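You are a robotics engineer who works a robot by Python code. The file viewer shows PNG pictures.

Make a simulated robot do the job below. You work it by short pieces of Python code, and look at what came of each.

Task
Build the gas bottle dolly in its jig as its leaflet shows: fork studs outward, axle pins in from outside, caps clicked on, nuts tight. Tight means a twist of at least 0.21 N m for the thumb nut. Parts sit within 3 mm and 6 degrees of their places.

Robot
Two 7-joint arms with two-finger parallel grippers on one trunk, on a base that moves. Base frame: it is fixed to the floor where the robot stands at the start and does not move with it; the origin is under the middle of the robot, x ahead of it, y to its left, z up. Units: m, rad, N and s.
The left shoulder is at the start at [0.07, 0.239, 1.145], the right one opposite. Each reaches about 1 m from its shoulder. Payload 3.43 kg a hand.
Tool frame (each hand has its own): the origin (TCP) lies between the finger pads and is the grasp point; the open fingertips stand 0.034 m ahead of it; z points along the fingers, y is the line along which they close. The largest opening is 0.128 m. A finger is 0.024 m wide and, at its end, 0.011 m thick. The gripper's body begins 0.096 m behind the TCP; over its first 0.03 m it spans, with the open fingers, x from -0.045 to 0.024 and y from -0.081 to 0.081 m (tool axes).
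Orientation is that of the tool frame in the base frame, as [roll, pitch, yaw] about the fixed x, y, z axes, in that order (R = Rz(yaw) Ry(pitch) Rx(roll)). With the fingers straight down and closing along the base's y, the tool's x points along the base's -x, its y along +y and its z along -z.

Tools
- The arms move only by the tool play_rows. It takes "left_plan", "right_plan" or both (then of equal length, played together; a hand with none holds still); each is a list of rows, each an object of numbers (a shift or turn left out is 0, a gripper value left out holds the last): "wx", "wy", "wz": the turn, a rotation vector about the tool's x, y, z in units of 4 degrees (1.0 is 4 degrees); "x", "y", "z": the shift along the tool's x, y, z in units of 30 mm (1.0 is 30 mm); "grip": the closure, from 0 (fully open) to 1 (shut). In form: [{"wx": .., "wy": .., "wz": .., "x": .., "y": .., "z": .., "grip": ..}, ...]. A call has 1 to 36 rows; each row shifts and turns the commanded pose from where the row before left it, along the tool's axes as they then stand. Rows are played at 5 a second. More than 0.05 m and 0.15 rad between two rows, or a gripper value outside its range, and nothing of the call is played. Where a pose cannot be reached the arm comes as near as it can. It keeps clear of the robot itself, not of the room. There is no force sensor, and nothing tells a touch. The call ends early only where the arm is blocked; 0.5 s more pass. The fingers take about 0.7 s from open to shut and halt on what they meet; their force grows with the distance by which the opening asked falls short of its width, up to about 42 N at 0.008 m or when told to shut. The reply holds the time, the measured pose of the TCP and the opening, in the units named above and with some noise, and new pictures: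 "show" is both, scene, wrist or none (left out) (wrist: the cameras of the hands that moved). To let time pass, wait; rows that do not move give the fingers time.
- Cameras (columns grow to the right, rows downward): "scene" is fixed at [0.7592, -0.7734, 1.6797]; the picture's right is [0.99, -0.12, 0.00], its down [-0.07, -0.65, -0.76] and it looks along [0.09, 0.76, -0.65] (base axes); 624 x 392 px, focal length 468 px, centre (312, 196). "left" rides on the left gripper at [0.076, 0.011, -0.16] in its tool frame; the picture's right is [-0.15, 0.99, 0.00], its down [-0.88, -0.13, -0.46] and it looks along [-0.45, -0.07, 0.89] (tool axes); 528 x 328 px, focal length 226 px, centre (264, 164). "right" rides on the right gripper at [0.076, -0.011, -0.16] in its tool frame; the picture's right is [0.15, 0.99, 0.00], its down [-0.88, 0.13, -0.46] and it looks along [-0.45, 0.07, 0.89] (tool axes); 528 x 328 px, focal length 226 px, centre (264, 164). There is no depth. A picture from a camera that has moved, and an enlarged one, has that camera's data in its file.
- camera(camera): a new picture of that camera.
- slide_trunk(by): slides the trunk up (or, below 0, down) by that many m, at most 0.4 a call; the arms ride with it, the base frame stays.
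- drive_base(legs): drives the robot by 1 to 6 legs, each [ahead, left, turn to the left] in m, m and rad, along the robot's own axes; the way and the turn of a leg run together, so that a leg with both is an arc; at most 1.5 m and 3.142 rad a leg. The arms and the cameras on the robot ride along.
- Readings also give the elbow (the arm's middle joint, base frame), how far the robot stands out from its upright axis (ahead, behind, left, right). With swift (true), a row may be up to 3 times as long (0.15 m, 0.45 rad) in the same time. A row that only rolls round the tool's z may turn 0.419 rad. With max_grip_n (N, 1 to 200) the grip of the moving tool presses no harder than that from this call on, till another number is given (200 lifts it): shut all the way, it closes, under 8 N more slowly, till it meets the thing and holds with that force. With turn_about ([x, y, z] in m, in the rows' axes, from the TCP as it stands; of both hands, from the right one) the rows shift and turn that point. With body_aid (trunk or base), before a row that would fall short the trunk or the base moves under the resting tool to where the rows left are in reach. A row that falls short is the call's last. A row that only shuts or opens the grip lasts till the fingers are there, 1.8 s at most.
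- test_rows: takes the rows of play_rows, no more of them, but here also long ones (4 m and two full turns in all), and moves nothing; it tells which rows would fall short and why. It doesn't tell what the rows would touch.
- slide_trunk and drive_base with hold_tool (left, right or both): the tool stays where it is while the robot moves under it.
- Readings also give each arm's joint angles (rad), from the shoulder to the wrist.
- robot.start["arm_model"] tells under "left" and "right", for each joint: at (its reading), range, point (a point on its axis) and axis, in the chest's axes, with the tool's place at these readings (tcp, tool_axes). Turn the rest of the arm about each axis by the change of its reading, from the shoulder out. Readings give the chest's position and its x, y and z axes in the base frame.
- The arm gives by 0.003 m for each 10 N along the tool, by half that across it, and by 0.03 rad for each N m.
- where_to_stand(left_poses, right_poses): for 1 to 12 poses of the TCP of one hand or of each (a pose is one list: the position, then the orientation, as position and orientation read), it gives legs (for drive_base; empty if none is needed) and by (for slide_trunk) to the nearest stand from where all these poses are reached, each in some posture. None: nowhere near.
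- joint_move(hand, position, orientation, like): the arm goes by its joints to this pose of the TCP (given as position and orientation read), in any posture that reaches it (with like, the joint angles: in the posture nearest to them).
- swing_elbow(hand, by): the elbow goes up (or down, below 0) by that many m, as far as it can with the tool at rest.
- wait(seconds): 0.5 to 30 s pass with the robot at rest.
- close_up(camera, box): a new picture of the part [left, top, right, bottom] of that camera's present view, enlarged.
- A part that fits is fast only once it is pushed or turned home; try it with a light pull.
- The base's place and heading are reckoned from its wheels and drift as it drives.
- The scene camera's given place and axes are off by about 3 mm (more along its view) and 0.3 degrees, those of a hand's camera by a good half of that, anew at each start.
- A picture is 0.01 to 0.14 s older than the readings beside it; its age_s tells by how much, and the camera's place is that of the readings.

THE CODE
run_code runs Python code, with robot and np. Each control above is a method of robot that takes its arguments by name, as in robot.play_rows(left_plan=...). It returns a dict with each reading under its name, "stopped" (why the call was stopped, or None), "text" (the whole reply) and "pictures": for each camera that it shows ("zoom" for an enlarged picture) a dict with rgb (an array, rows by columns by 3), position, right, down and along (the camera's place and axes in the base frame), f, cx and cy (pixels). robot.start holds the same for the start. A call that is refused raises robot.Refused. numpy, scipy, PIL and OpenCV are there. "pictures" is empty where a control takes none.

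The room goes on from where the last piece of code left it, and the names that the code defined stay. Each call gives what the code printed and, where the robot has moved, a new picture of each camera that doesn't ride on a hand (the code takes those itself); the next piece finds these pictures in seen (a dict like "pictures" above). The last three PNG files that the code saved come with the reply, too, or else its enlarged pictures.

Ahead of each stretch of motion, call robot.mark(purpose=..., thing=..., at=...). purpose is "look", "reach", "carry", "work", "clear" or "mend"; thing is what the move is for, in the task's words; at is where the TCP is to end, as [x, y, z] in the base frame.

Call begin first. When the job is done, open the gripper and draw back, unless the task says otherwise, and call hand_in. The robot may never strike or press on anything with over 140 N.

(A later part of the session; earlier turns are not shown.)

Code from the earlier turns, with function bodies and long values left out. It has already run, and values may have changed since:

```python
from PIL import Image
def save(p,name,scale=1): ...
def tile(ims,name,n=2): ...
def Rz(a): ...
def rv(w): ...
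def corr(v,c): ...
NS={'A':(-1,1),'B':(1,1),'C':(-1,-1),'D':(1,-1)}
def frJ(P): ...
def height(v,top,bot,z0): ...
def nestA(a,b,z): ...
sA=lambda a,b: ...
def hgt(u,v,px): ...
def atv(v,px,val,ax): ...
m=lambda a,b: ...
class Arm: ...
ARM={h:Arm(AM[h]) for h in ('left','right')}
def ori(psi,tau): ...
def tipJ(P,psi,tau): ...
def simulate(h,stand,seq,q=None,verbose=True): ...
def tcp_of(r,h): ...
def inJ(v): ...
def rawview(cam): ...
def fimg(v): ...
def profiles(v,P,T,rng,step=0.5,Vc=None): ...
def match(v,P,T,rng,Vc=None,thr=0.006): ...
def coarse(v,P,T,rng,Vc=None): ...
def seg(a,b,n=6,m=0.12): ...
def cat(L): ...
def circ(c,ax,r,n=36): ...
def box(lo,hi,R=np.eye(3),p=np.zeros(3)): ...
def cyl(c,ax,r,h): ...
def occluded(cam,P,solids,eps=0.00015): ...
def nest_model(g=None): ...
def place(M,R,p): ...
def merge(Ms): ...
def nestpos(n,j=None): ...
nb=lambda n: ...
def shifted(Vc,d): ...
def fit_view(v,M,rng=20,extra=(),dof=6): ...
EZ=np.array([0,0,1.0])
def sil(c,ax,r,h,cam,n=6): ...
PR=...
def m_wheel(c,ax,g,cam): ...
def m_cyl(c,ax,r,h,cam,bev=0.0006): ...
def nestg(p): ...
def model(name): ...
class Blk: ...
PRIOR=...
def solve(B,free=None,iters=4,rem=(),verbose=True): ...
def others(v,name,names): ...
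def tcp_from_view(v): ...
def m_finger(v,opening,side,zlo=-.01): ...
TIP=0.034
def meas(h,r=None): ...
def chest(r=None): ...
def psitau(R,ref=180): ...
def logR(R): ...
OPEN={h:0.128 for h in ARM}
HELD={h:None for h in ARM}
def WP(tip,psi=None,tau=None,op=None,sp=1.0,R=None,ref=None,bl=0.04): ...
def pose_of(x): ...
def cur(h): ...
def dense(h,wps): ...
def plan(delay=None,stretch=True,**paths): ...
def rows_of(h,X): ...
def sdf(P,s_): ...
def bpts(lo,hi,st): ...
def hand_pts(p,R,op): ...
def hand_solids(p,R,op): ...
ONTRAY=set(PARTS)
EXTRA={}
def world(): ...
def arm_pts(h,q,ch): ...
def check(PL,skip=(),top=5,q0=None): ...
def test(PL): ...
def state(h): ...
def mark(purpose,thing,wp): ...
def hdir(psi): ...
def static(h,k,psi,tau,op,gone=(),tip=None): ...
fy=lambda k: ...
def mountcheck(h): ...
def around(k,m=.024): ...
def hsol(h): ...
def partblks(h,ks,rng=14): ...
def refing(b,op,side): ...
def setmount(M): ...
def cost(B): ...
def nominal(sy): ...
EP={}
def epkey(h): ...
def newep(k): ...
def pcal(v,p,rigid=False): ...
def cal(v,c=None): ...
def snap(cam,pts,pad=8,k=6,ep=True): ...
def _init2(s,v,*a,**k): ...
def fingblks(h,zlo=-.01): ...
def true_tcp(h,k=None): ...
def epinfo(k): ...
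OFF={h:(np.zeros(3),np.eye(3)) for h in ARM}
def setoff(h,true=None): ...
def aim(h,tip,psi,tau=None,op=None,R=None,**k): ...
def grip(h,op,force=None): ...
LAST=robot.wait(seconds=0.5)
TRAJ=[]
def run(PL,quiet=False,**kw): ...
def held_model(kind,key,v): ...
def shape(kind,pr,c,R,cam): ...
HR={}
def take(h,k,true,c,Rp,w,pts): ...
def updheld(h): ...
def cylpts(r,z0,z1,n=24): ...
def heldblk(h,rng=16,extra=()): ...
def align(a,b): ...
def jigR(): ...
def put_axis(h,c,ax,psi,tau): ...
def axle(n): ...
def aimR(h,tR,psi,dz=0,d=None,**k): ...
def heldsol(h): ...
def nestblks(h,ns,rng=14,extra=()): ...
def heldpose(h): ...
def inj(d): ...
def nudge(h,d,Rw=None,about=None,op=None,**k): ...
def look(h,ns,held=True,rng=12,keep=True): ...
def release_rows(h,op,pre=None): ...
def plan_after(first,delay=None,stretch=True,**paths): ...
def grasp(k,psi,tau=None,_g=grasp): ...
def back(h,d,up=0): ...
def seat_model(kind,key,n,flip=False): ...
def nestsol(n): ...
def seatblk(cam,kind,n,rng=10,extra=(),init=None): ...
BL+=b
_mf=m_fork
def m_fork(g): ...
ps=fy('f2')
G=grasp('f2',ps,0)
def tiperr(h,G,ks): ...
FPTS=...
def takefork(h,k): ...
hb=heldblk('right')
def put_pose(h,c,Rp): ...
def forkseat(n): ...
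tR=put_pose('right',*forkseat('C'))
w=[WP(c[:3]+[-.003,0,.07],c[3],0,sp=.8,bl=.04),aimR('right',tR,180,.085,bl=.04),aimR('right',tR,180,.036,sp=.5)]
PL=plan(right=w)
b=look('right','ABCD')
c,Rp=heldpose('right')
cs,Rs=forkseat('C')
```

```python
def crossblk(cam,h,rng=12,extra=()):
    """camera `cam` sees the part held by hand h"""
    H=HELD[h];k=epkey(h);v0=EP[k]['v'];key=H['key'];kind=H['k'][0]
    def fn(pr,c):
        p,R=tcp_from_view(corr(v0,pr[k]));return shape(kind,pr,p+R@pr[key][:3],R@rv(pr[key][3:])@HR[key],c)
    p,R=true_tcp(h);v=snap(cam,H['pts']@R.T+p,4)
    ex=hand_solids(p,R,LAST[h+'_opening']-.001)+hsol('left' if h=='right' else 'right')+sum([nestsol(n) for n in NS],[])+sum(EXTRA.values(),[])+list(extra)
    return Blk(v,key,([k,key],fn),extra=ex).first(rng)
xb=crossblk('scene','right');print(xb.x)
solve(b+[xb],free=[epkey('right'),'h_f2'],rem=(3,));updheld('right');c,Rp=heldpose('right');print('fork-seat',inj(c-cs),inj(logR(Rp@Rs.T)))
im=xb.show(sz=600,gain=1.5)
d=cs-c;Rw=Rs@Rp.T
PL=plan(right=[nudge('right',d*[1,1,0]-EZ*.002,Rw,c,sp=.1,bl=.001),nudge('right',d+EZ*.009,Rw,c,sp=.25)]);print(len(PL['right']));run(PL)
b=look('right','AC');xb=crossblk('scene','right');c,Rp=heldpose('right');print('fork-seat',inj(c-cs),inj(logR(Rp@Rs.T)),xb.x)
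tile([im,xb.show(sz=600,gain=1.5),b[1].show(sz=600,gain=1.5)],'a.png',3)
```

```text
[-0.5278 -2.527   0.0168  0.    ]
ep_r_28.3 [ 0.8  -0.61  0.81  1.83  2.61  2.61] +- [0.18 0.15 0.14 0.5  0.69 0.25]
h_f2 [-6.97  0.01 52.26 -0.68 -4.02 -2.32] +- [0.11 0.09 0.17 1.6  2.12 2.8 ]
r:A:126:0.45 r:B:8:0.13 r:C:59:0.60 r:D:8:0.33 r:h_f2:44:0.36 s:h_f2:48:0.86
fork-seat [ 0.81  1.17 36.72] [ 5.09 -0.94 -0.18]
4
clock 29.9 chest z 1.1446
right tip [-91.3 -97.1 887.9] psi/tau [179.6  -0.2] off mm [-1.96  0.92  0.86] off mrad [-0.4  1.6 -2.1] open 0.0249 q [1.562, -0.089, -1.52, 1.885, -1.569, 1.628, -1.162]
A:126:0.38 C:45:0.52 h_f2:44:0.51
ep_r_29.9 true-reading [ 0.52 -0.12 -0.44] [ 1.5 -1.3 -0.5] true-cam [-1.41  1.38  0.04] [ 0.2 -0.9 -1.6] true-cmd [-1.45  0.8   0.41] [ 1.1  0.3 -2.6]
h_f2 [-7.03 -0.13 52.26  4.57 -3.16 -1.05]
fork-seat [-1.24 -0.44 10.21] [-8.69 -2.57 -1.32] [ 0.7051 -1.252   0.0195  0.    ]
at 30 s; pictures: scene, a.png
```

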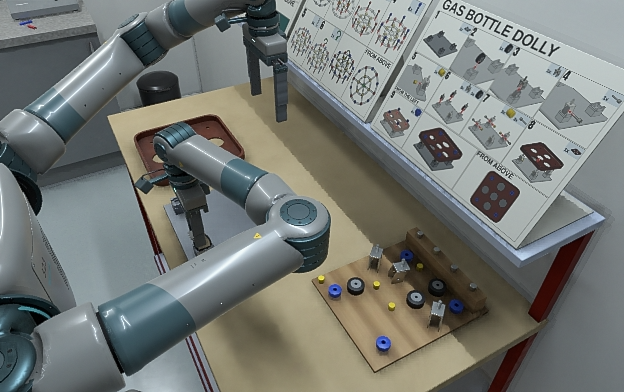

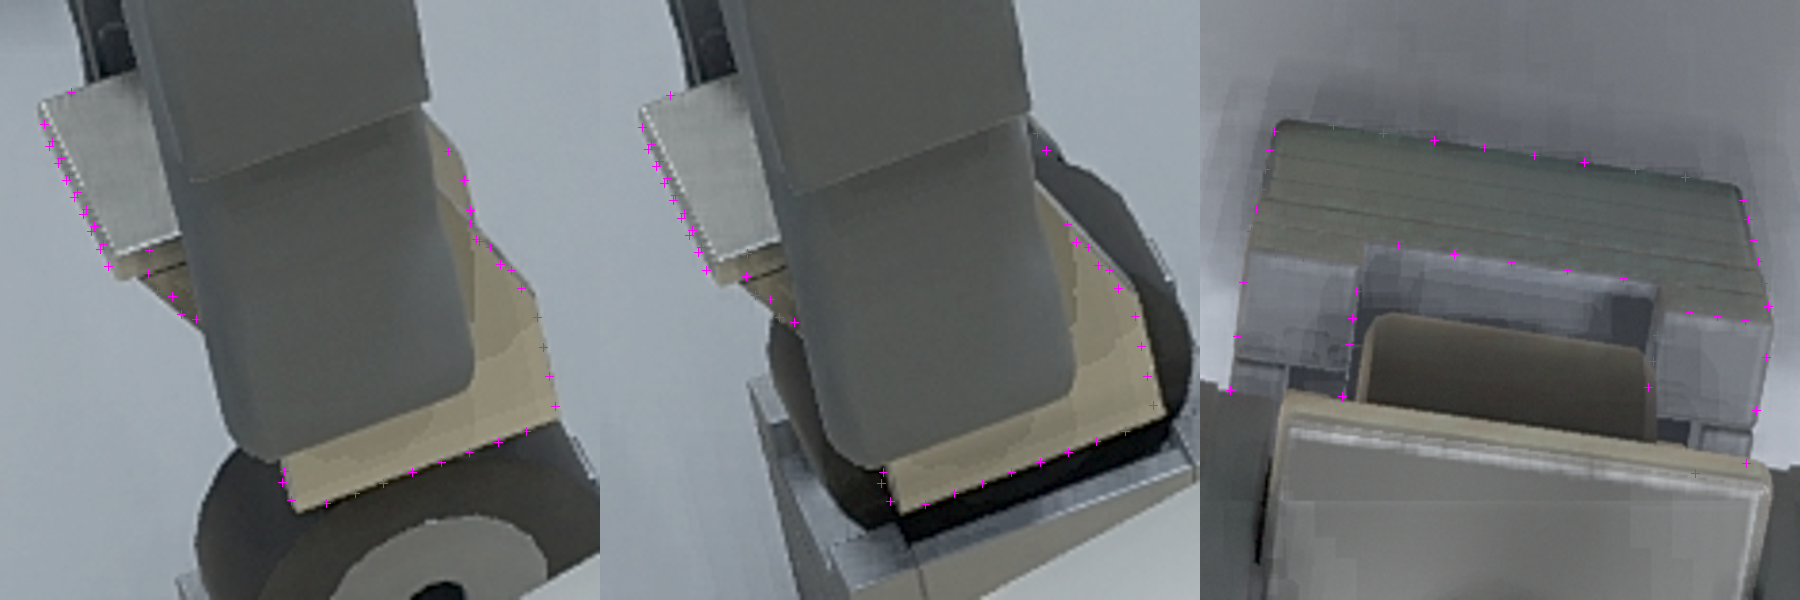

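```python
d=jigR()@np.array([.0012,.0004,0])
PL=plan(right=[nudge('right',d-EZ*.0015,sp=.06,bl=.0005),nudge('right',d-EZ*.007,sp=.1)]);print(len(PL['right']));run(PL)
b=look('right','AC');xb=crossblk('scene','right');c,Rp=heldpose('right');print('fork-seat',inj(c-cs),inj(logR(Rp@Rs.T)),xb.x)
tile([xb.show(sz=600,gain=1.5),b[1].show(sz=600,gain=1.5)],'a.png',2)
```

```text
3
clock 30.8 chest z 1.1443
right tip [-88.6 -97.4 883.1] psi/tau [179.6  -0.3] off mm [-0.52  0.24  3.06] off mrad [ 1.6 -1.4 -1.1] open 0.0249 q [1.557, -0.089, -1.529, 1.883, -1.58, 1.623, -1.166]
A:126:0.42 C:45:0.51 h_f2:44:0.56
ep_r_30.8 true-reading [-0.05  0.07 -0.04] [ 0.2 -0.5 -1.9] true-cam [-0.4   0.12 -1.84] [ 1.1 -0.6  0.6] true-cmd [-0.57  0.31  3.02] [ 1.9 -1.9 -2.9]
h_f2 [-7.23 -0.22 52.5   5.87 -3.47 -0.52]
fork-seat [ 1.08 -0.61  5.59] [-9.22 -5.11 -2.2 ] [-0.2652 -1.6913  0.0171  0.    ]
at 31 s; pictures: scene, a.png
```

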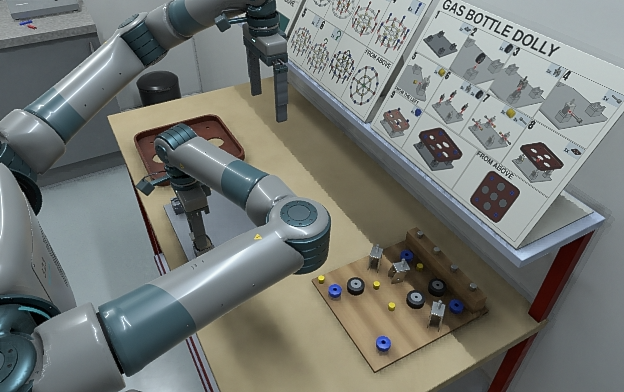

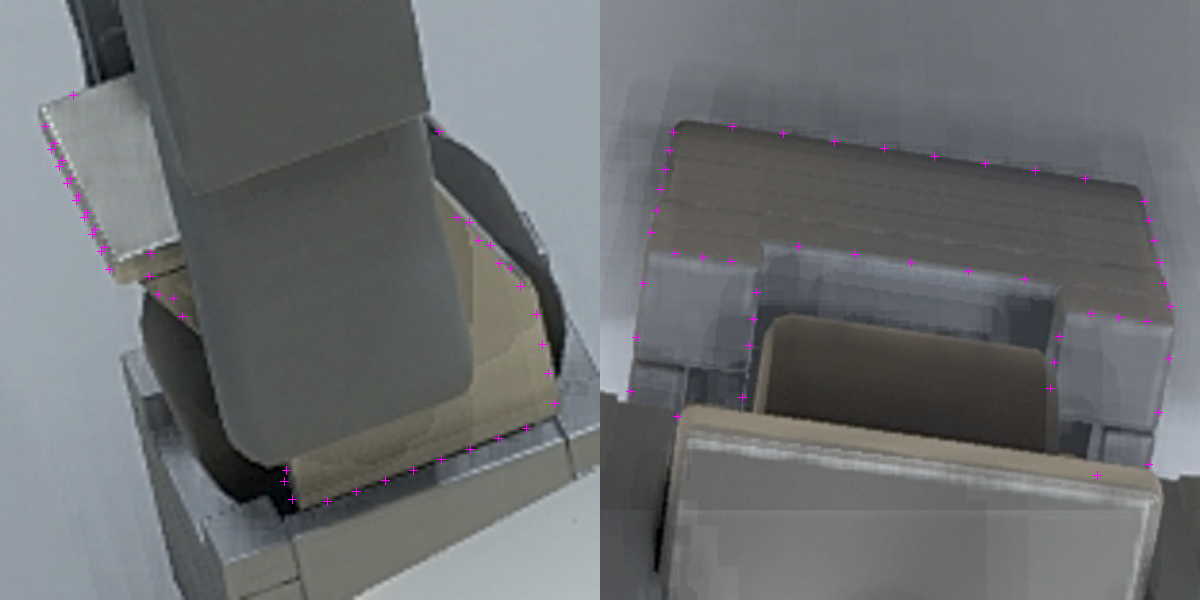

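```python
mark('carry','fork',aimR('right',tR,180))
d=jigR()@np.array([-.0008,.0004,0])
PL=plan(right=[nudge('right',d+EZ*.001,sp=.05,bl=.0002),nudge('right',d-EZ*.001,sp=.05)]);print(len(PL['right']));run(PL)
b=look('right','AC');xb=crossblk('scene','right');c,Rp=heldpose('right');print('fork-seat',inj(c-cs),inj(logR(Rp@Rs.T)),xb.x)
tile([xb.show(sz=600,gain=1.5),b[1].show(sz=600,gain=1.5)],'a.png',2)
```

```text
2
clock 31.4 chest z 1.1442
right tip [-88.6 -97.3 883. ] psi/tau [179.4  -0.5] off mm [ 0.32 -0.07  3.96] off mrad [ 0.6 -4.4 -4.1] open 0.0249 q [1.557, -0.089, -1.529, 1.883, -1.581, 1.623, -1.164]
A:125:0.36 C:44:0.52 h_f2:44:0.64
ep_r_31.4 true-reading [-0.19  0.04 -0.01] [ 0.7 -0.5 -0.3] true-cam [ 0.09  0.16 -0.55] [ 0.4 -0.6 -0.3] true-cmd [ 0.14 -0.03  3.95] [ 1.3 -4.9 -4.3]
h_f2 [-7.22 -0.26 52.49  6.27 -3.23 -0.45]
fork-seat [ 1.03 -0.6   5.56] [-10.15  -7.87  -3.73] [-0.15   -1.9087  0.0173  0.    ]
at 31 s; pictures: scene, a.png
```

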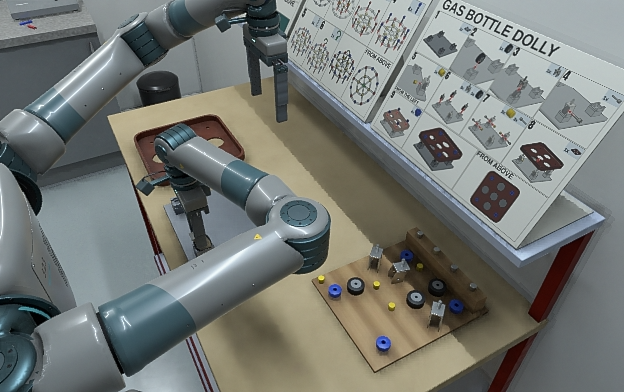

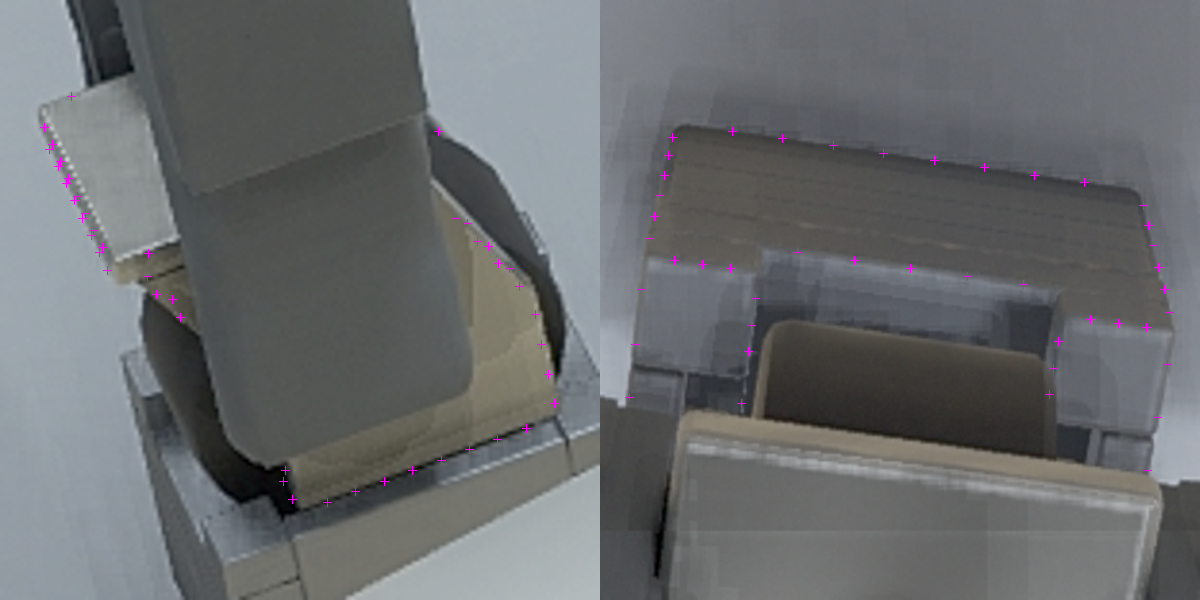

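```python
def jac(h,q,ch):
    p,R,P,A=ARM[h].fk(q);Rc=ch[1];return np.vstack([Rc@np.cross(A,p+R[:,2]*TIP-P).T,Rc@A.T])
def simq(T):
    h=T['h'];q=T['q0'].copy();ch=T['chest'];Q=[]
    for x in np.vstack([T['x0'],T['X'][:,:8]]):
        p,R=pose_of(x);q,_,_=ARM[h].ik(ch[1].T@(p-ch[0]),ch[1].T@R,q,iters=6,null=0);Q.append(q)
    return np.array(Q)
for T in TRAJ:
    k='ep_%s_%.1f'%(T['h'][0],T['clock'])
    if k not in EP: continue
    p,R=true_tcp(T['h'],k);pc,Rc=T['cmd'];e=np.r_[p+R[:,2]*TIP-pc-Rc[:,2]*TIP,logR(R@Rc.T)]
    Q=simq(T);ch=T['chest'];pf,Rf,_,_=ARM[T['h']].fk(T['q1']);pf=ch[0]+ch[1]@pf;Rf=ch[1]@Rf
    print(T['clock'],len(T['X']),'e',np.round(e*1000,1),'true-fk',np.round((p+R[:,2]*TIP-pf-Rf[:,2]*TIP)*1000,1),np.round(logR(R@Rf.T)*1000,1))
    print('     last dq',np.round((Q[-1]-Q[max(0,len(Q)-3)])*1000,0),'meas dq',np.round((T['q1']-T['q0'])*1000),'sim dq',np.round((Q[-1]-Q[0])*1000),'chest',np.round(ch[0]*1000,1),np.round(logR(ch[1])*1000,1))
print(jac('right',np.array(LAST['right_joint angles']),chest()))
```

```text
15.4 21 e [-1.1 -0.2 -1.6 -0.5  0.3 -3.5] true-fk [ 5.2 -0.8 -2.7] [-0.4  4.1 -0.5]
     last dq [-44.   7. -27. -19. -38. -26. -32.] meas dq [-483. -103.  434.  292.  126. -723. 1334.] sim dq [-467.  -92.  435.  298.  160. -722. 1320.] chest [-484.4 -249.2 1144.9] [-0.6  4.2 -3. ]
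16.0 1 e [-0.6 -0.7 -1.  -1.1  0.7 -3.8] true-fk [ 4.7 -1.  -3. ] [ 0.1  6.5 -1.2]
     last dq [-5. -2. -3. -3. -6. -2. -1.] meas dq [-2. -2. -1. -4. -2.  0. -4.] sim dq [-5. -2. -3. -3. -6. -2. -1.] chest [-484.4 -249.2 1144.8] [-0.6  4.2 -3. ]
16.8 2 e [ 0.  -0.3  0.1 -0.9  1.2 -3.7] true-fk [ 4.5 -0.6 -2.4] [1.3 5.8 0.1]
     last dq [-12.   1.  -7.  -5. -11.  -7.  -7.] meas dq [-11.   0.  -6.  -7.  -9.  -5.  -7.] sim dq [-12.   1.  -7.  -5. -11.  -7.  -7.] chest [-484.3 -249.4 1144.9] [-0.5  4.2 -3. ]
21.5 17 e [-1.  -0.5 -0.1  1.3  3.4  0.2] true-fk [ 3.7 -0.6 -3.1] [ 0.6  3.8 -1.8]
     last dq [-32.   9. -15.  -9. -39. -42. -21.] meas dq [  461.   213.   -87.  -824.   501.   756. -2009.] sim dq [  472.   202.  -128.  -835.   499.   740. -2002.] chest [-482.7 -250.2 1142.3] [ 0.   4.8 -3. ]
22.8 4 e [-2.7 -0.6  0.4  1.7  4.9 -5.1] true-fk [ 3.4  0.4 -3.4] [ 0.2  3.6 -0.5]
     last dq [-24.  -0.  -8.   0. -17. -26.  -2.] meas dq [-49.   4. -14.   7. -34. -49.   3.] sim dq [-48.   0. -17.   3. -34. -52.  -4.] chest [-482.7 -250.3 1142.3] [ 0.1  4.7 -3. ]
24.1 1 e [-2.7 -0.5 -0.4 -1.4 -0.6 -4.8] true-fk [ 3.8  0.5 -3.5] [ 2.   0.8 -1.2]
     last dq [ 0. -0.  0. -0.  0.  0. -0.] meas dq [ 0.  0. -2.  5. -5.  0.  4.] sim dq [ 0. -0.  0. -0.  0.  0. -0.] chest [-482.8 -250.3 1142.3] [ 0.1  4.7 -3. ]
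28.3 18 e [-0.1  1.  -0.8  4.6  3.8 -2.5] true-fk [ 4.4 -0.9 -3.5] [ 2.8  7.9 -3.3]
     last dq [-35.   2. -37.   9. -42. -23.   2.] meas dq [ 119. -751.    2.  421.  126.   52.  633.] sim dq [ 120. -733.    1.  448.  125.   65.  646.] chest [-483.5 -247.9 1144.7] [-1.6  4.4 -3. ]
29.9 4 e [-1.4  0.8  0.4  1.1  0.3 -2.6] true-fk [ 3.5 -0.1 -2.9] [0.2 3.4 0.8]
     last dq [-20.   1. -22.   2. -25. -13.  -0.] meas dq [-37.   2. -42.   7. -42. -21.   6.] sim dq [-37.   1. -43.   5. -44. -22.   2.] chest [-483.9 -247.9 1144.6] [-1.6  4.1 -3. ]
30.8 3 e [-0.6  0.3  3.   1.9 -1.9 -2.9] true-fk [ 3.9 -0.6 -2.3] [ 0.8  5.3 -1.1]
     last dq [ -8.   0.  -9.  -0. -10.  -5.  -1.] meas dq [ -5.   0.  -9.  -2. -11.  -5.  -4.] sim dq [-10.   0. -11.  -3. -12.  -7.  -4.] chest [-484.  -248.  1144.3] [-1.2  3.8 -3. ]
31.4 2 e [ 0.1 -0.   4.   1.3 -4.9 -4.3] true-fk [ 3.5 -0.4 -2.2] [-0.2  3.1 -0.4]
     last dq [-1. -1. -2.  1. -2. -1.  2.] meas dq [ 0.  0.  0.  0. -1.  0.  2.] sim dq [-1. -1. -2.  1. -2. -1.  2.] chest [-483.9 -248.1 1144.2] [-1.2  3.9 -3.1]
[[ 0.2592  0.3912 -0.0169 -0.3111 -0.2487  0.1044  0.    ]
 [-0.0004 -0.3308  0.2542 -0.0923 -0.1043 -0.249  -0.    ]
 [ 0.3261 -0.0049  0.3614  0.0016 -0.0028  0.0022  0.    ]
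 [-0.0031 -0.0135  0.9962  0.0171 -0.3869 -0.9221  0.0126]
 [-1.     -0.0012  0.0856 -0.0403  0.9211 -0.3868 -0.0037]
 [ 0.0013 -0.9999 -0.0135  0.999   0.0439 -0.0102 -0.9999]]
at 31 s; pictures: none, as the robot has not moved
```

```python
def rowsX(h,steps,**k):
    """explicit rows: list of J-frame shifts from the present command"""
    return np.array([np.r_[nudge(h,jigR()@np.array(d,float),**k)['x'],OPEN[h]] for d in steps])
run({'right':rowsX('right',[[-.0003,0,.003],[-.0005,0,.004],[-.0005,0,.0025],[-.0005,0,.001]])})
b=look('right','AC');xb=crossblk('scene','right');c,Rp=heldpose('right');print('fork-seat',inj(c-cs),inj(logR(Rp@Rs.T)),xb.x)
tile([xb.show(sz=600,gain=1.5),b[1].show(sz=600,gain=1.5)],'a.png',2)
```

```text
clock 32.4 chest z 1.1444
right tip [-88.8 -97.2 883. ] psi/tau [179.3  -0.7] off mm [ 0.65 -0.    2.96] off mrad [-0.5 -7.4 -6.1] open 0.0249 q [1.559, -0.091, -1.529, 1.887, -1.583, 1.625, -1.157]
A:126:0.36 C:42:0.46 h_f2:44:0.50
ep_r_32.4 true-reading [-0.23  0.17  0.01] [ 0.9 -1.2 -0.2] true-cam [0.31 0.15 0.25] [ 0.1 -1.3 -0.9] true-cmd [0.42 0.17 2.97] [ 0.5 -8.6 -6.2]
h_f2 [-7.02 -0.24 52.24  5.79 -3.26 -0.93]
fork-seat [ 0.68 -0.4   5.86] [-10.47 -11.54  -5.15] [ 1.335  -1.2715  0.0094  0.    ]
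at 32 s; pictures: scene, a.png
```

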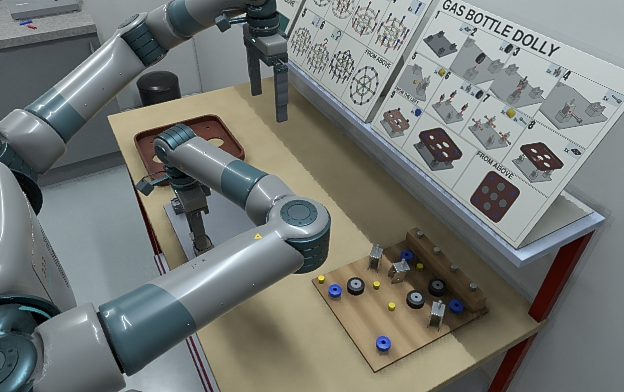

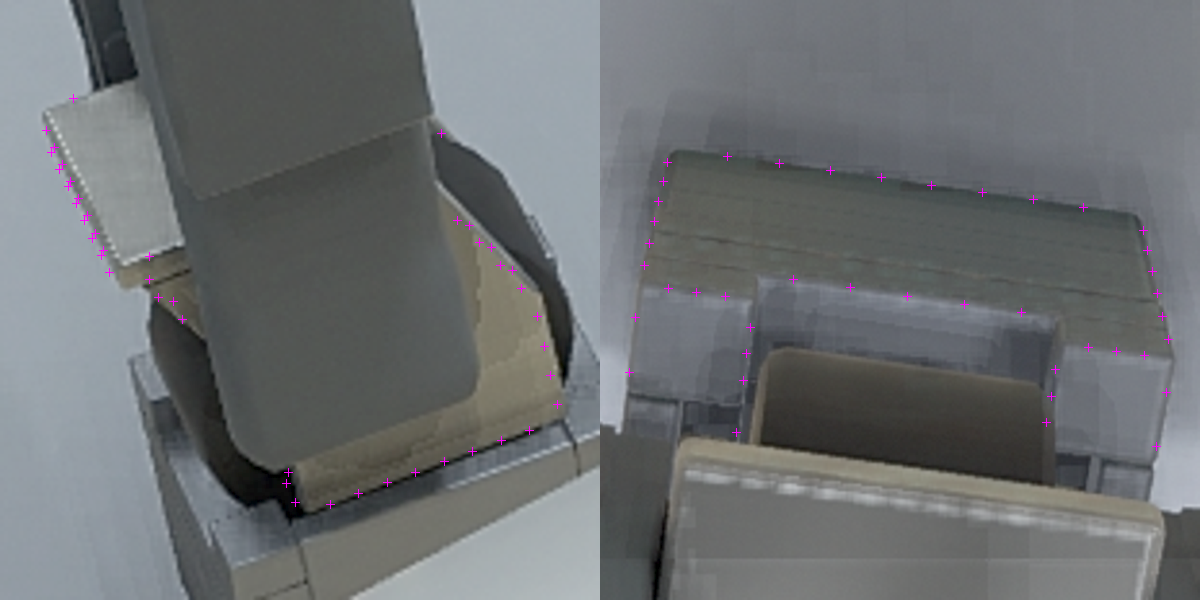

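```python
mark('mend','fork',aimR('right',tR,180))
run({'right':rowsX('right',[[0,0,.003],[0,0,.005]])})
b=look('right','AC');xb=crossblk('scene','right');c,Rp=heldpose('right');print('fork-seat',inj(c-cs),inj(logR(Rp@Rs.T)),xb.x)
tile([xb.show(sz=600,gain=1.5),b[1].show(sz=600,gain=1.5)],'a.png',2)
```

```text
clock 33.7 chest z 1.1443
right tip [-91.9 -97.3 886.5] psi/tau [179.5  -0.1] off mm [-2.55 -0.06  1.46] off mrad [-0.4  3.6 -3.1] open 0.0249 q [1.559, -0.089, -1.524, 1.885, -1.573, 1.627, -1.164]
A:125:0.33 C:42:0.46 h_f2:44:0.47
ep_r_33.7 true-reading [ 1.74 -0.29 -1.23] [-0.3 -2.4 -0.1] true-cam [0.06 1.9  0.42] [ 0.9 -1.7  0.5] true-cmd [-0.81 -0.36  0.22] [-0.7  1.3 -3.2]
h_f2 [-7.12 -0.23 52.34  5.54 -4.   -0.26]
fork-seat [-0.63 -0.93  7.94] [-11.44  -2.48  -2.68] [ 0.8685 -0.8428  0.0152  0.    ]
at 34 s; pictures: scene, a.png
```

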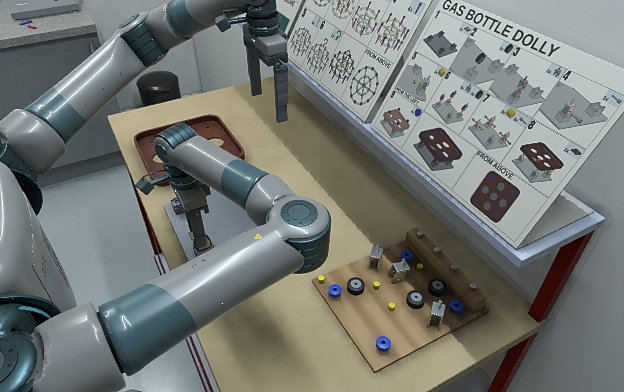

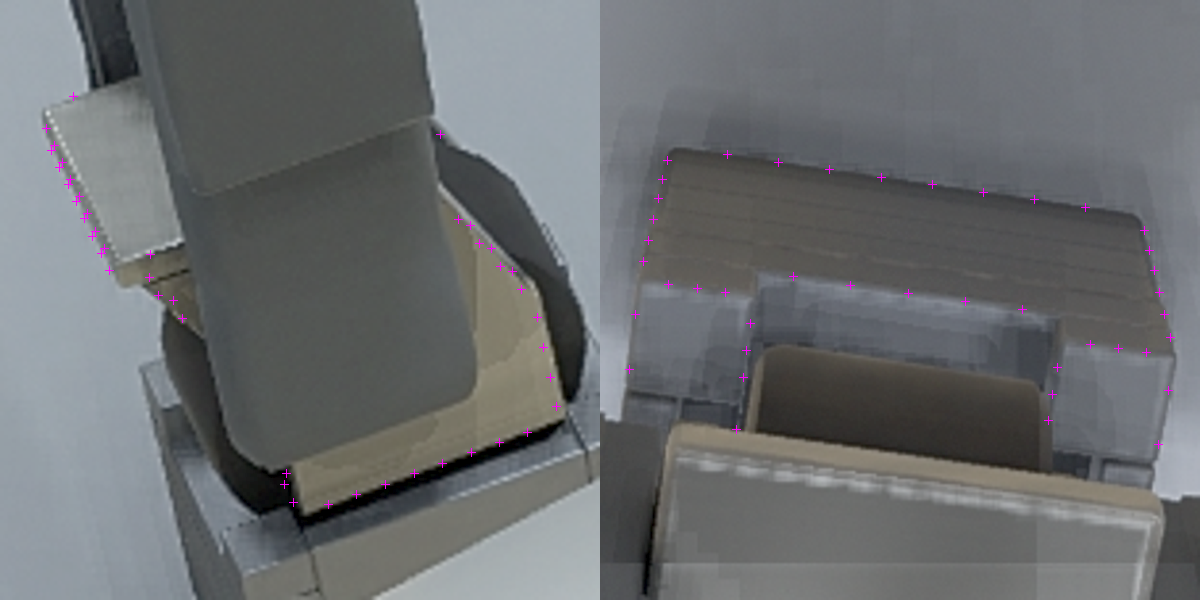

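```python
mark('carry','fork',aimR('right',tR,180))
run({'right':rowsX('right',[[.0004,.0008,-.0005],[.0004,.0008,-.002],[.0004,.0008,-.0035],[.0004,.0008,-.005]])})
b=look('right','AC');xb=crossblk('scene','right');c,Rp=heldpose('right');print('fork-seat',inj(c-cs),inj(logR(Rp@Rs.T)),xb.x)
tile([xb.show(sz=600,gain=1.5),b[1].show(sz=600,gain=1.5)],'a.png',2)
```

```text
clock 34.9 chest z 1.1443
right tip [-89.7 -96.8 880.7] psi/tau [179.6  -0.1] off mm [-0.71 -0.35  0.66] off mrad [-0.4  3.6 -2.1] open 0.0249 q [1.553, -0.091, -1.532, 1.881, -1.58, 1.621, -1.166]
A:125:0.40 C:41:0.52 h_f2:43:0.49
ep_r_34.9 true-reading [ 0.01 -0.16 -0.45] [ 0.3 -1.6 -0.7] true-cam [0.09 0.79 0.05] [ 0.8 -0.5  0.3] true-cmd [-0.7  -0.51  0.2 ] [-0.   2.  -2.8]
h_f2 [-7.03 -0.19 52.26  4.79 -3.36 -0.62]
fork-seat [-0.21 -0.22  2.99] [-10.03  -1.1   -1.92] [ 0.6361 -0.4971  0.0232  0.    ]
at 35 s; pictures: scene, a.png
```

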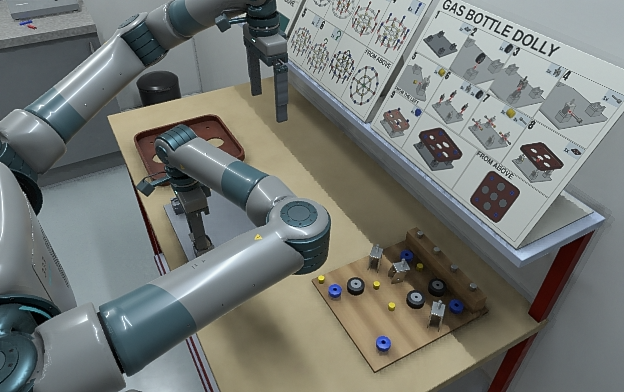

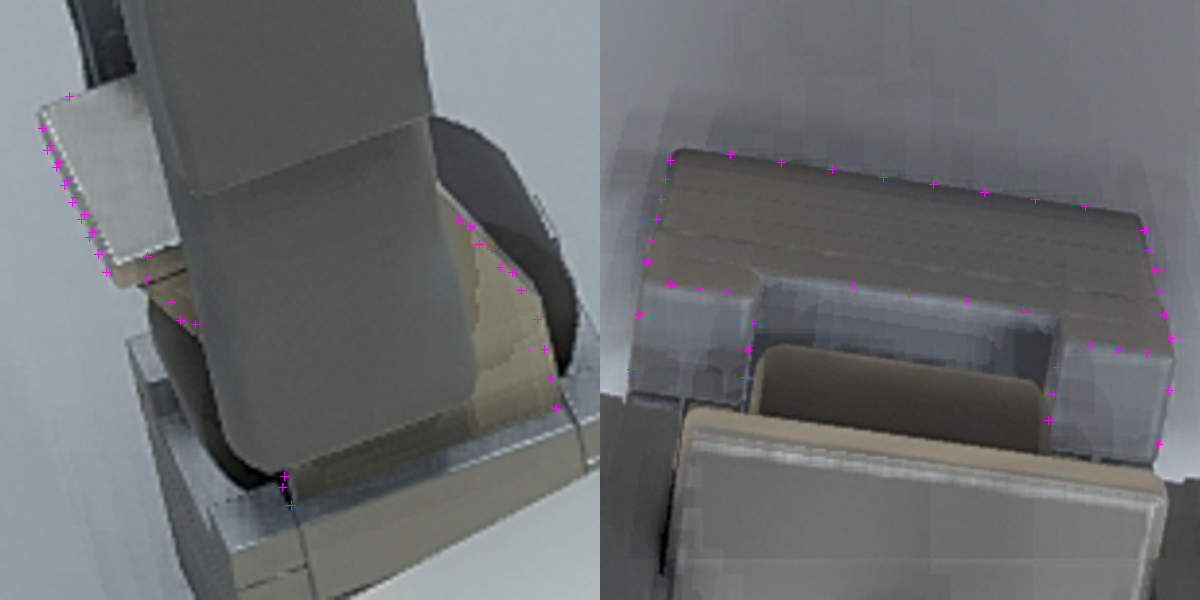

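```python
run({'right':np.vstack([rowsX('right',[[.0001,.0001,-.0017],[.0001,.0001,-.0032]]),np.r_[nudge('right',[.0001,.0001,-.0032])['x'],.042]])});HELD['right']=None
def forksol(n):
    cs,Rs=forkseat(n);return place(m_fork(PR['fork']),Rs,cs)[1]
sb=seatblk('right','f','C');bb=nestblks('right','AC',extra=forksol('C'));solve(bb+[sb],free=['fC',epkey('right')],rem=(3,))
EXTRA['fC']=forksol('C')
OFF['right']=(np.array([-.0015,0,0]),np.eye(3))
Gp=grasp('p3',178,-45);zp=ori(178,-45)[:,2];Gc=grasp('c0',185,-45);zc=ori(185,-45)[:,2]
wr=[nudge('right',[0,0,.075],sp=.7,bl=.03),aim('right',Gp-zp*.16+[0,0,-.02],178,-42,.028,bl=.06),aim('right',Gp-zp*.03,178,-45,.028,sp=.6)]
wl=[aim('left',Gc-zc*.13+[0,.03,.03],185,-40,.026,bl=.08),aim('left',Gc-zc*.03,185,-45,.026,sp=.6)]
PL=plan(right=wr,left=wl,delay={'left':8});check(PL);test(PL)
```

```text
clock 35.7 chest z 1.1443
right tip [-91.1 -97.5 877. ] psi/tau [179.6  -0.1] off mm [-2.18 -1.2   0.16] off mrad [-0.4  3.6 -2.1] open 0.0422 q [1.546, -0.091, -1.538, 1.881, -1.587, 1.618, -1.166]
ep_r_35.7 [ 1.9  -1.02  1.04 -0.73  1.37 -0.91] +- [0.3  0.32 0.24 1.33 1.26 0.43]
fC [-0.87 -0.49  2.12 -0.18 -3.08 -4.54] +- [0.22 0.17 0.4  3.57 3.37 3.52]
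r:A:126:0.39 r:C:61:0.52 r:fC:54:0.44
left rows 23 ikerr 0.0000 margin (0.02, 6, 3) q [ 1.56  0.08 -1.84  2.02  0.76 -1.72  2.07] | n0:19.2@22 c0:21.1@22 tray:23.3@22 table:29.2@22 w0:54.0@22
right rows 23 ikerr 0.0000 margin (0.24, 6, 5) q [ 1.43  0.68 -1.49  1.54 -2.34  1.1  -2.09] | fC:7.5@0 wC:11.2@0 C:18.2@0 p3:21.5@22 rack:23.9@22
  between arms 94 mm @13
  test: every row is in reach
at 36 s; pictures: scene, 659_zoom.png, 662_zoom.png, 663_zoom.png
```

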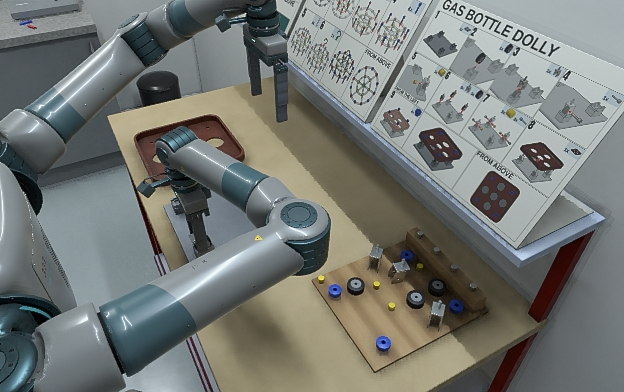

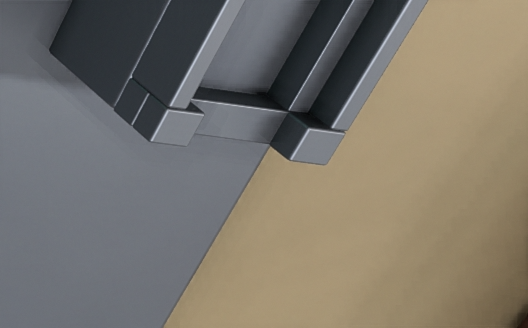

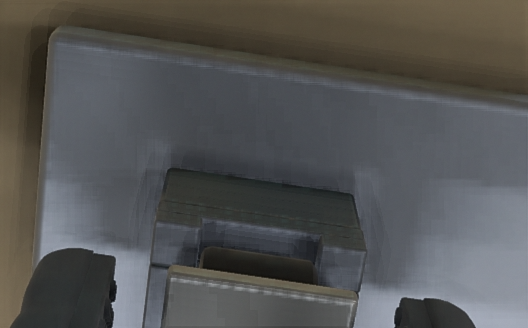

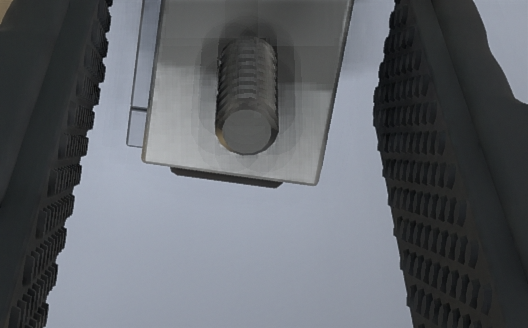

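```python
def nopic(): Image.new('RGB',(8,8)).save('a.png')
mark('reach','axle pin',WP(Gp,178,-45));run(PL)
sb2=seatblk('scene','f','C');solve([sb2],free=['fC'],rem=(3,))
Image.fromarray(np.vstack([robot.camera(camera=h)['pictures'][h]['rgb'] for h in('left','right')])).resize((1056,1312),Image.LANCZOS).save('a.png')
tile([sb2.show(sz=700,gain=1.5)],'b.png',1)
```

```text
clock 41.5 chest z 1.1474
right tip [ 367.4 -508.   902. ] psi/tau [178.1 -44.8] off mm [-0.58 -0.51 -0.88] off mrad [2.  3.3 2. ] open 0.0279 q [1.501, 0.688, -1.59, 1.564, -2.314, 1.07, -2.028]
left tip [ 108.8 -303.1  858.9] psi/tau [185.1 -44.9] off mm [-1.96 -0.01  0.14] off mrad [3.  2.7 2.2] open 0.0262 q [1.639, 0.063, -1.915, 2.039, 0.803, -1.662, 2.157]
fC [ 0.04  0.17 -0.48 -9.46  3.53  1.46] +- [ 0.36  1.33  1.34  8.83  6.24 11.26]
s:fC:91:0.38
at 42 s; pictures: scene, a.png, b.png
```

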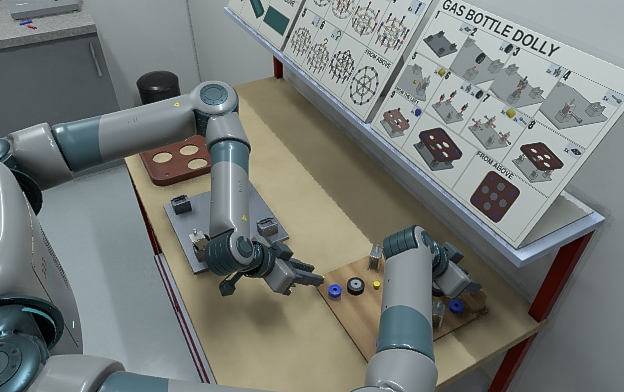

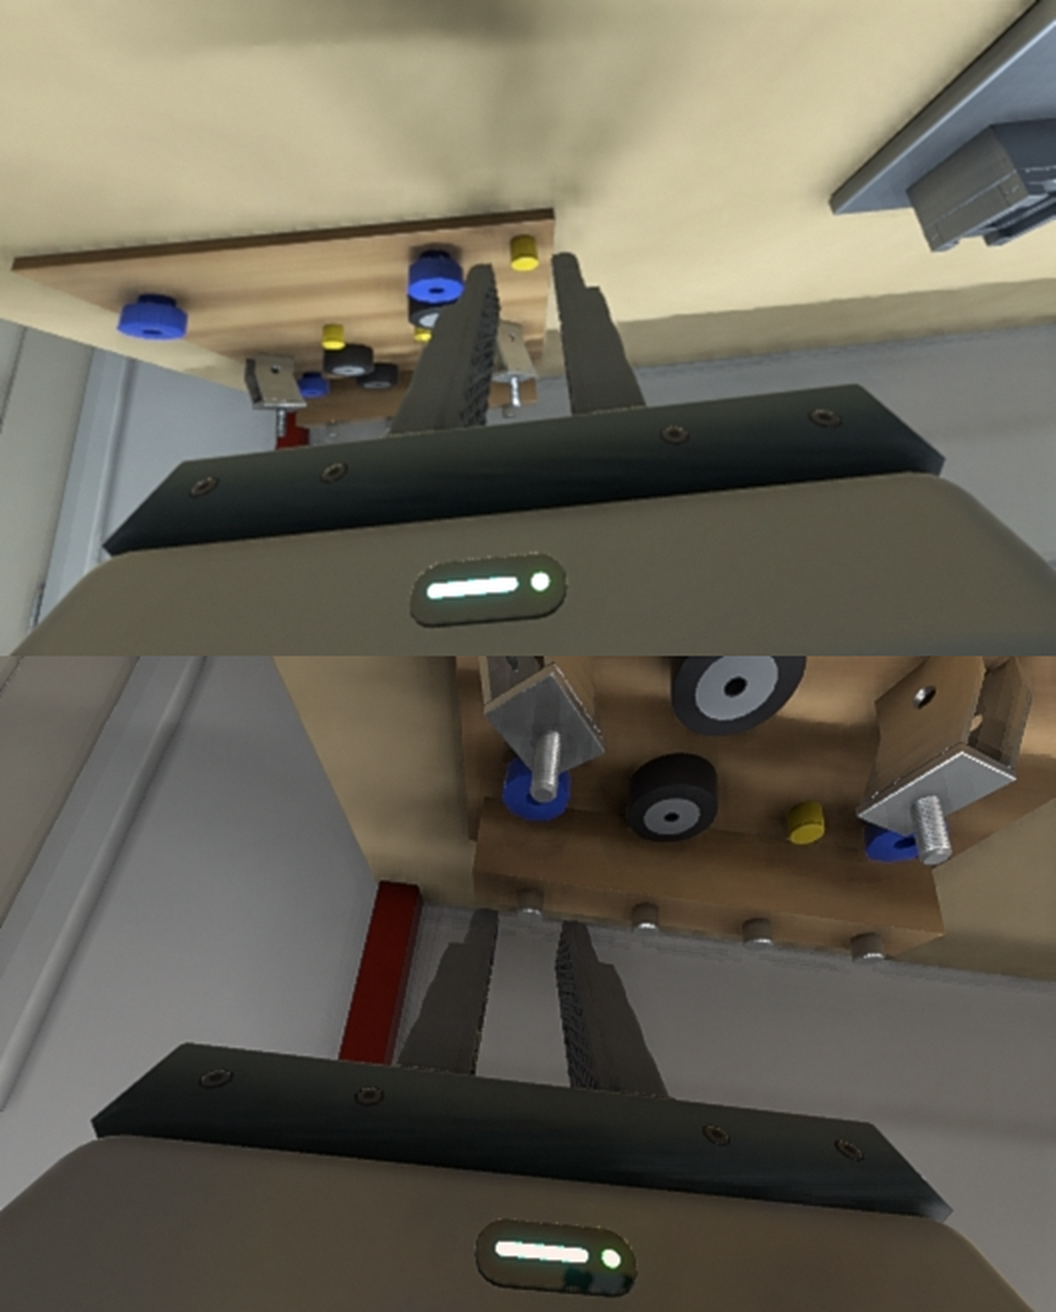

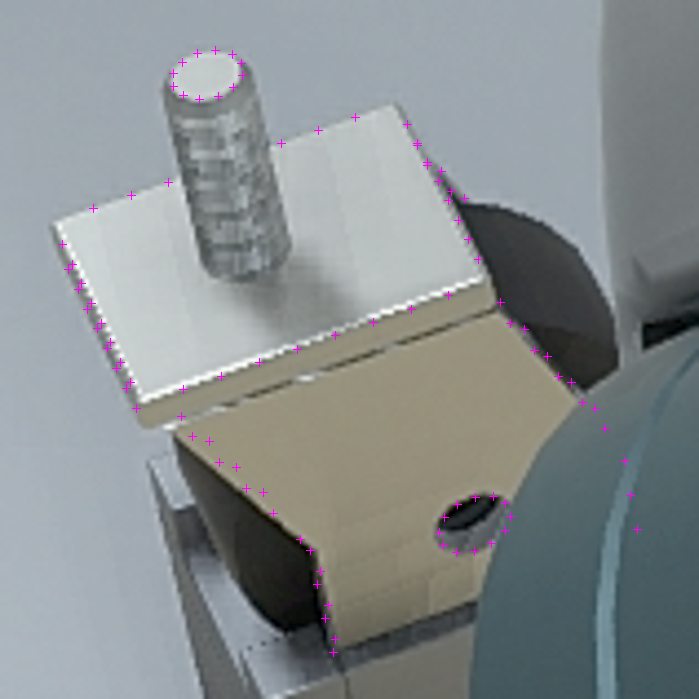

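```python
br=partblks('right',['p3','p2','p1','p0','w3','c3','f3','f1','w2'],18);bl=partblks('left',['c0','n0','n1','c2','f3','w2'],18)+nestblks('left','D',22)
print([(x.name,np.round(x.x[:2],1)) for x in br+bl])
solve(br+bl,free=[epkey('right'),epkey('left')],rem=(3,));BL+=br+bl
solve(BL,iters=3,rem=(3,),verbose=False);epinfo(epkey('right'));epinfo(epkey('left'))
for k in('cal_right','cal_left','jig','zt','zr','p3','c0','head','cap'): print(k,np.round(PR[k]*1000,2))
print(' '.join('%s:%d:%.2f'%(x.name,len(x.idx),np.median(np.abs(x.err(PR)))) for x in br+bl))
tile([x.show(sz=300,gain=2) for x in br+bl],'a.png',5)
```

```text
[('p3', array([-2. , -1.1])), ('p2', array([-5.2, -2.3])), ('p1', array([-7.1, -2.3])), ('p0', array([-10.3,  -1.9])), ('w3', array([-7.9,  1.6])), ('c3', array([-9.7,  1.4])), ('f3', array([-6.1,  6.2])), ('f1', array([-18.4,   3.3])), ('w2', array([-13.8,   8.7])), ('c0', array([1.5, 7.2])), ('n0', array([3.2, 5.2])), ('n1', array([7.7, 3.7])), ('c2', array([4.3, 3.9])), ('f3', array([4.8, 2.7])), ('w2', array([3.8, 2.5])), ('D', array([-3.5, 12.2]))]
ep_r_41.5 [ 1.09 -1.22 -1.43 -0.29  0.1  -0.31] +- [0.06 0.06 0.05 0.29 0.28 0.25]
ep_l_41.5 [-1.85 -1.39 -1.92 -0.85 -0.97 -0.62] +- [0.09 0.09 0.04 0.36 0.25 0.14]
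r:p3:49:0.96 r:p2:49:1.09 r:p1:48:1.17 r:p0:49:1.01 r:w3:118:0.67 r:c3:48:0.70 r:f3:56:0.65 r:f1:91:0.52 r:w2:73:0.81 l:c0:47:0.36 l:n0:24:0.62 l:n1:24:0.48 l:c2:50:1.07 l:f3:108:0.58 l:w2:113:0.43 l:D:91:0.59
ep_r_41.5 true-reading [-1.12  0.52  1.06] [-0.  -0.3 -0.6] true-cam [-1.11  0.98 -0.76] [0.  0.6 0.7] true-cmd [-1.69  0.01  0.18] [2.  3.1 1.4]
ep_l_41.5 true-reading [-0.68 -0.08 -0.53] [-1.7  1.1 -1. ] true-cam [-1.64 -1.85 -0.6 ] [ 0.  -0.9 -0.8] true-cmd [-2.65 -0.09 -0.38] [1.3 3.8 1.2]
cal_right [-0.03  0.87 -1.31  1.14 -1.05  0.49]
cal_left [ 1.49  1.24 -2.01  0.87  0.58 -2.77]
jig [  1.35  -2.56 865.13  -5.81]
zt [827.3]
zr [871.19]
p3 [ 381.03 -507.89]
c0 [ 125.17 -301.72]
head [ 7.07 12.42]
cap [ 7.14 13.73]
p3:49:1.05 p2:49:1.02 p1:48:0.81 p0:49:0.96 w3:117:0.50 c3:48:0.42 f3:60:0.42 f1:100:0.43 w2:73:0.70 c0:49:0.49 n0:24:0.35 n1:24:0.34 c2:50:1.03 f3:110:0.44 w2:114:0.46 D:91:0.51
at 42 s; pictures: a.png
```

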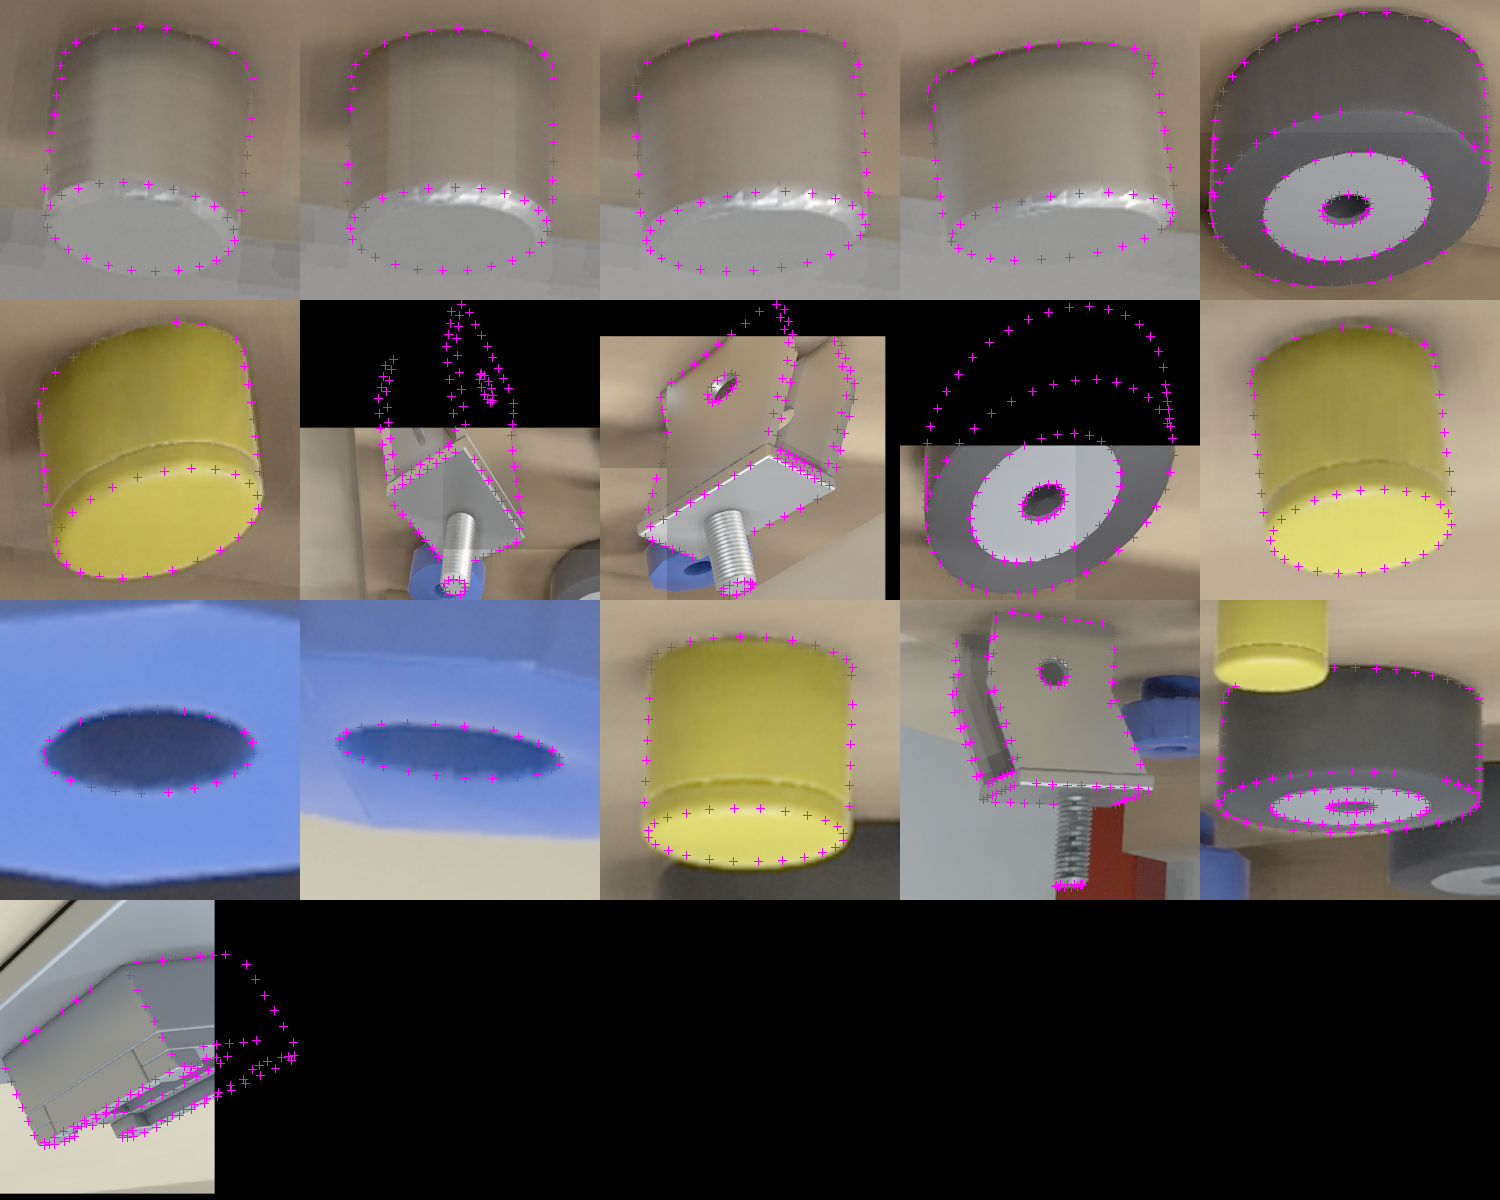

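```python
DEC=[0.05]
def dense(h,wps,_d=dense):
    out,t=_d(h,wps)
    ps=[pose_of(x) for x in out]
    ds=np.array([max(np.linalg.norm(a[0]-b[0])/.044,np.linalg.norm(logR(a[1].T@b[1]))/.135,abs(o1-o2)/.03,1e-7) for a,b,o1,o2 in zip(ps[:-1],ps[1:],out[:-1,8],out[1:,8])])
    rem=np.cumsum(ds[::-1])[::-1]-ds/2
    vmax=np.maximum(np.sqrt(2*DEC[0]*rem),0.75*rem)      # soft, roughly exponential ending
    return out,np.r_[0,np.cumsum(np.maximum(np.diff(t),ds/vmax))]
setoff('right');setoff('left')
Gp=grasp('p3',178,-45);Gc=grasp('c0',185,-45)
PL=plan(right=[aim('right',Gp,178,-45,.026,sp=.35)],left=[aim('left',Gc,185,-45,.026,sp=.35)]);check(PL);run(PL)
b=tiperr('right',Gp,['p3','p2','p1','w3','c3']);b2=tiperr('left',Gc,['c0','n0','n1','c2']);nopic()
```

```text
right offset [-1.69  0.01  0.18] [2.  3.1 1.4]
left offset [-2.65 -0.09 -0.38] [1.3 3.8 1.2]
left rows 5 ikerr 0.0000 margin (0.38, 6, 3) q [ 1.55  0.1  -1.89  1.95  0.71 -1.63  2.06] | tray:2.3@4 c0:6.0@3 table:8.3@4 n0:9.2@4 w0:30.5@4
right rows 5 ikerr 0.0000 margin (0.55, 5, 3) q [ 1.49  0.63 -1.64  1.44 -2.31  0.98 -2.05] | rack:1.7@4 p3:6.1@4 p2:28.7@4 shelf:34.5@1 n3:38.0@3
  between arms 113 mm @0
clock 43.2 chest z 1.1477
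right tip [ 387.9 -507.6  882. ] psi/tau [177.5 -45.1] off mm [-1.83  0.57  0.51] off mrad [ 3.7  1.4 -6.7] open 0.0256 q [1.468, 0.646, -1.597, 1.468, -2.334, 1.018, -2.042]
left tip [ 134.9 -300.9  839.1] psi/tau [185.1 -45.2] off mm [0.17 0.1  0.98] off mrad [1.2 0.2 3.7] open 0.0262 q [1.616, 0.075, -1.953, 1.97, 0.754, -1.593, 2.129]
ep_r_43.2 true-reading [-0.12 -0.52 -1.37] [2.4 0.8 1.1] true-cam [-0.91  1.51 -1.52] [1.7 1.2 1.7] true-cmd [-1.94  0.05 -0.86] [ 6.1  2.3 -5.5]
tip err (tool axes) [0.91 0.02 0.56] world [-0.25  0.03 -1.04]
ep_l_43.2 true-reading [-2.21  0.37 -0.76] [-1.1  1.3 -0.3] true-cam [-2.1  -1.19 -0.87] [0.2 0.9 1. ] true-cmd [-2.05  0.46  0.22] [0.1 1.5 3.4]
tip err (tool axes) [-0.88  0.49  0.03] world [0.6  0.55 0.6 ]
at 43 s; pictures: scene, a.png
```

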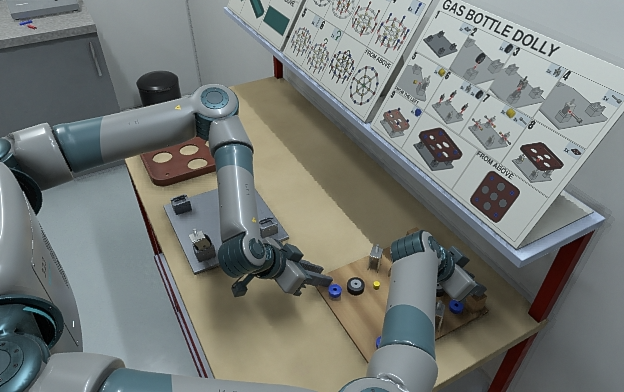

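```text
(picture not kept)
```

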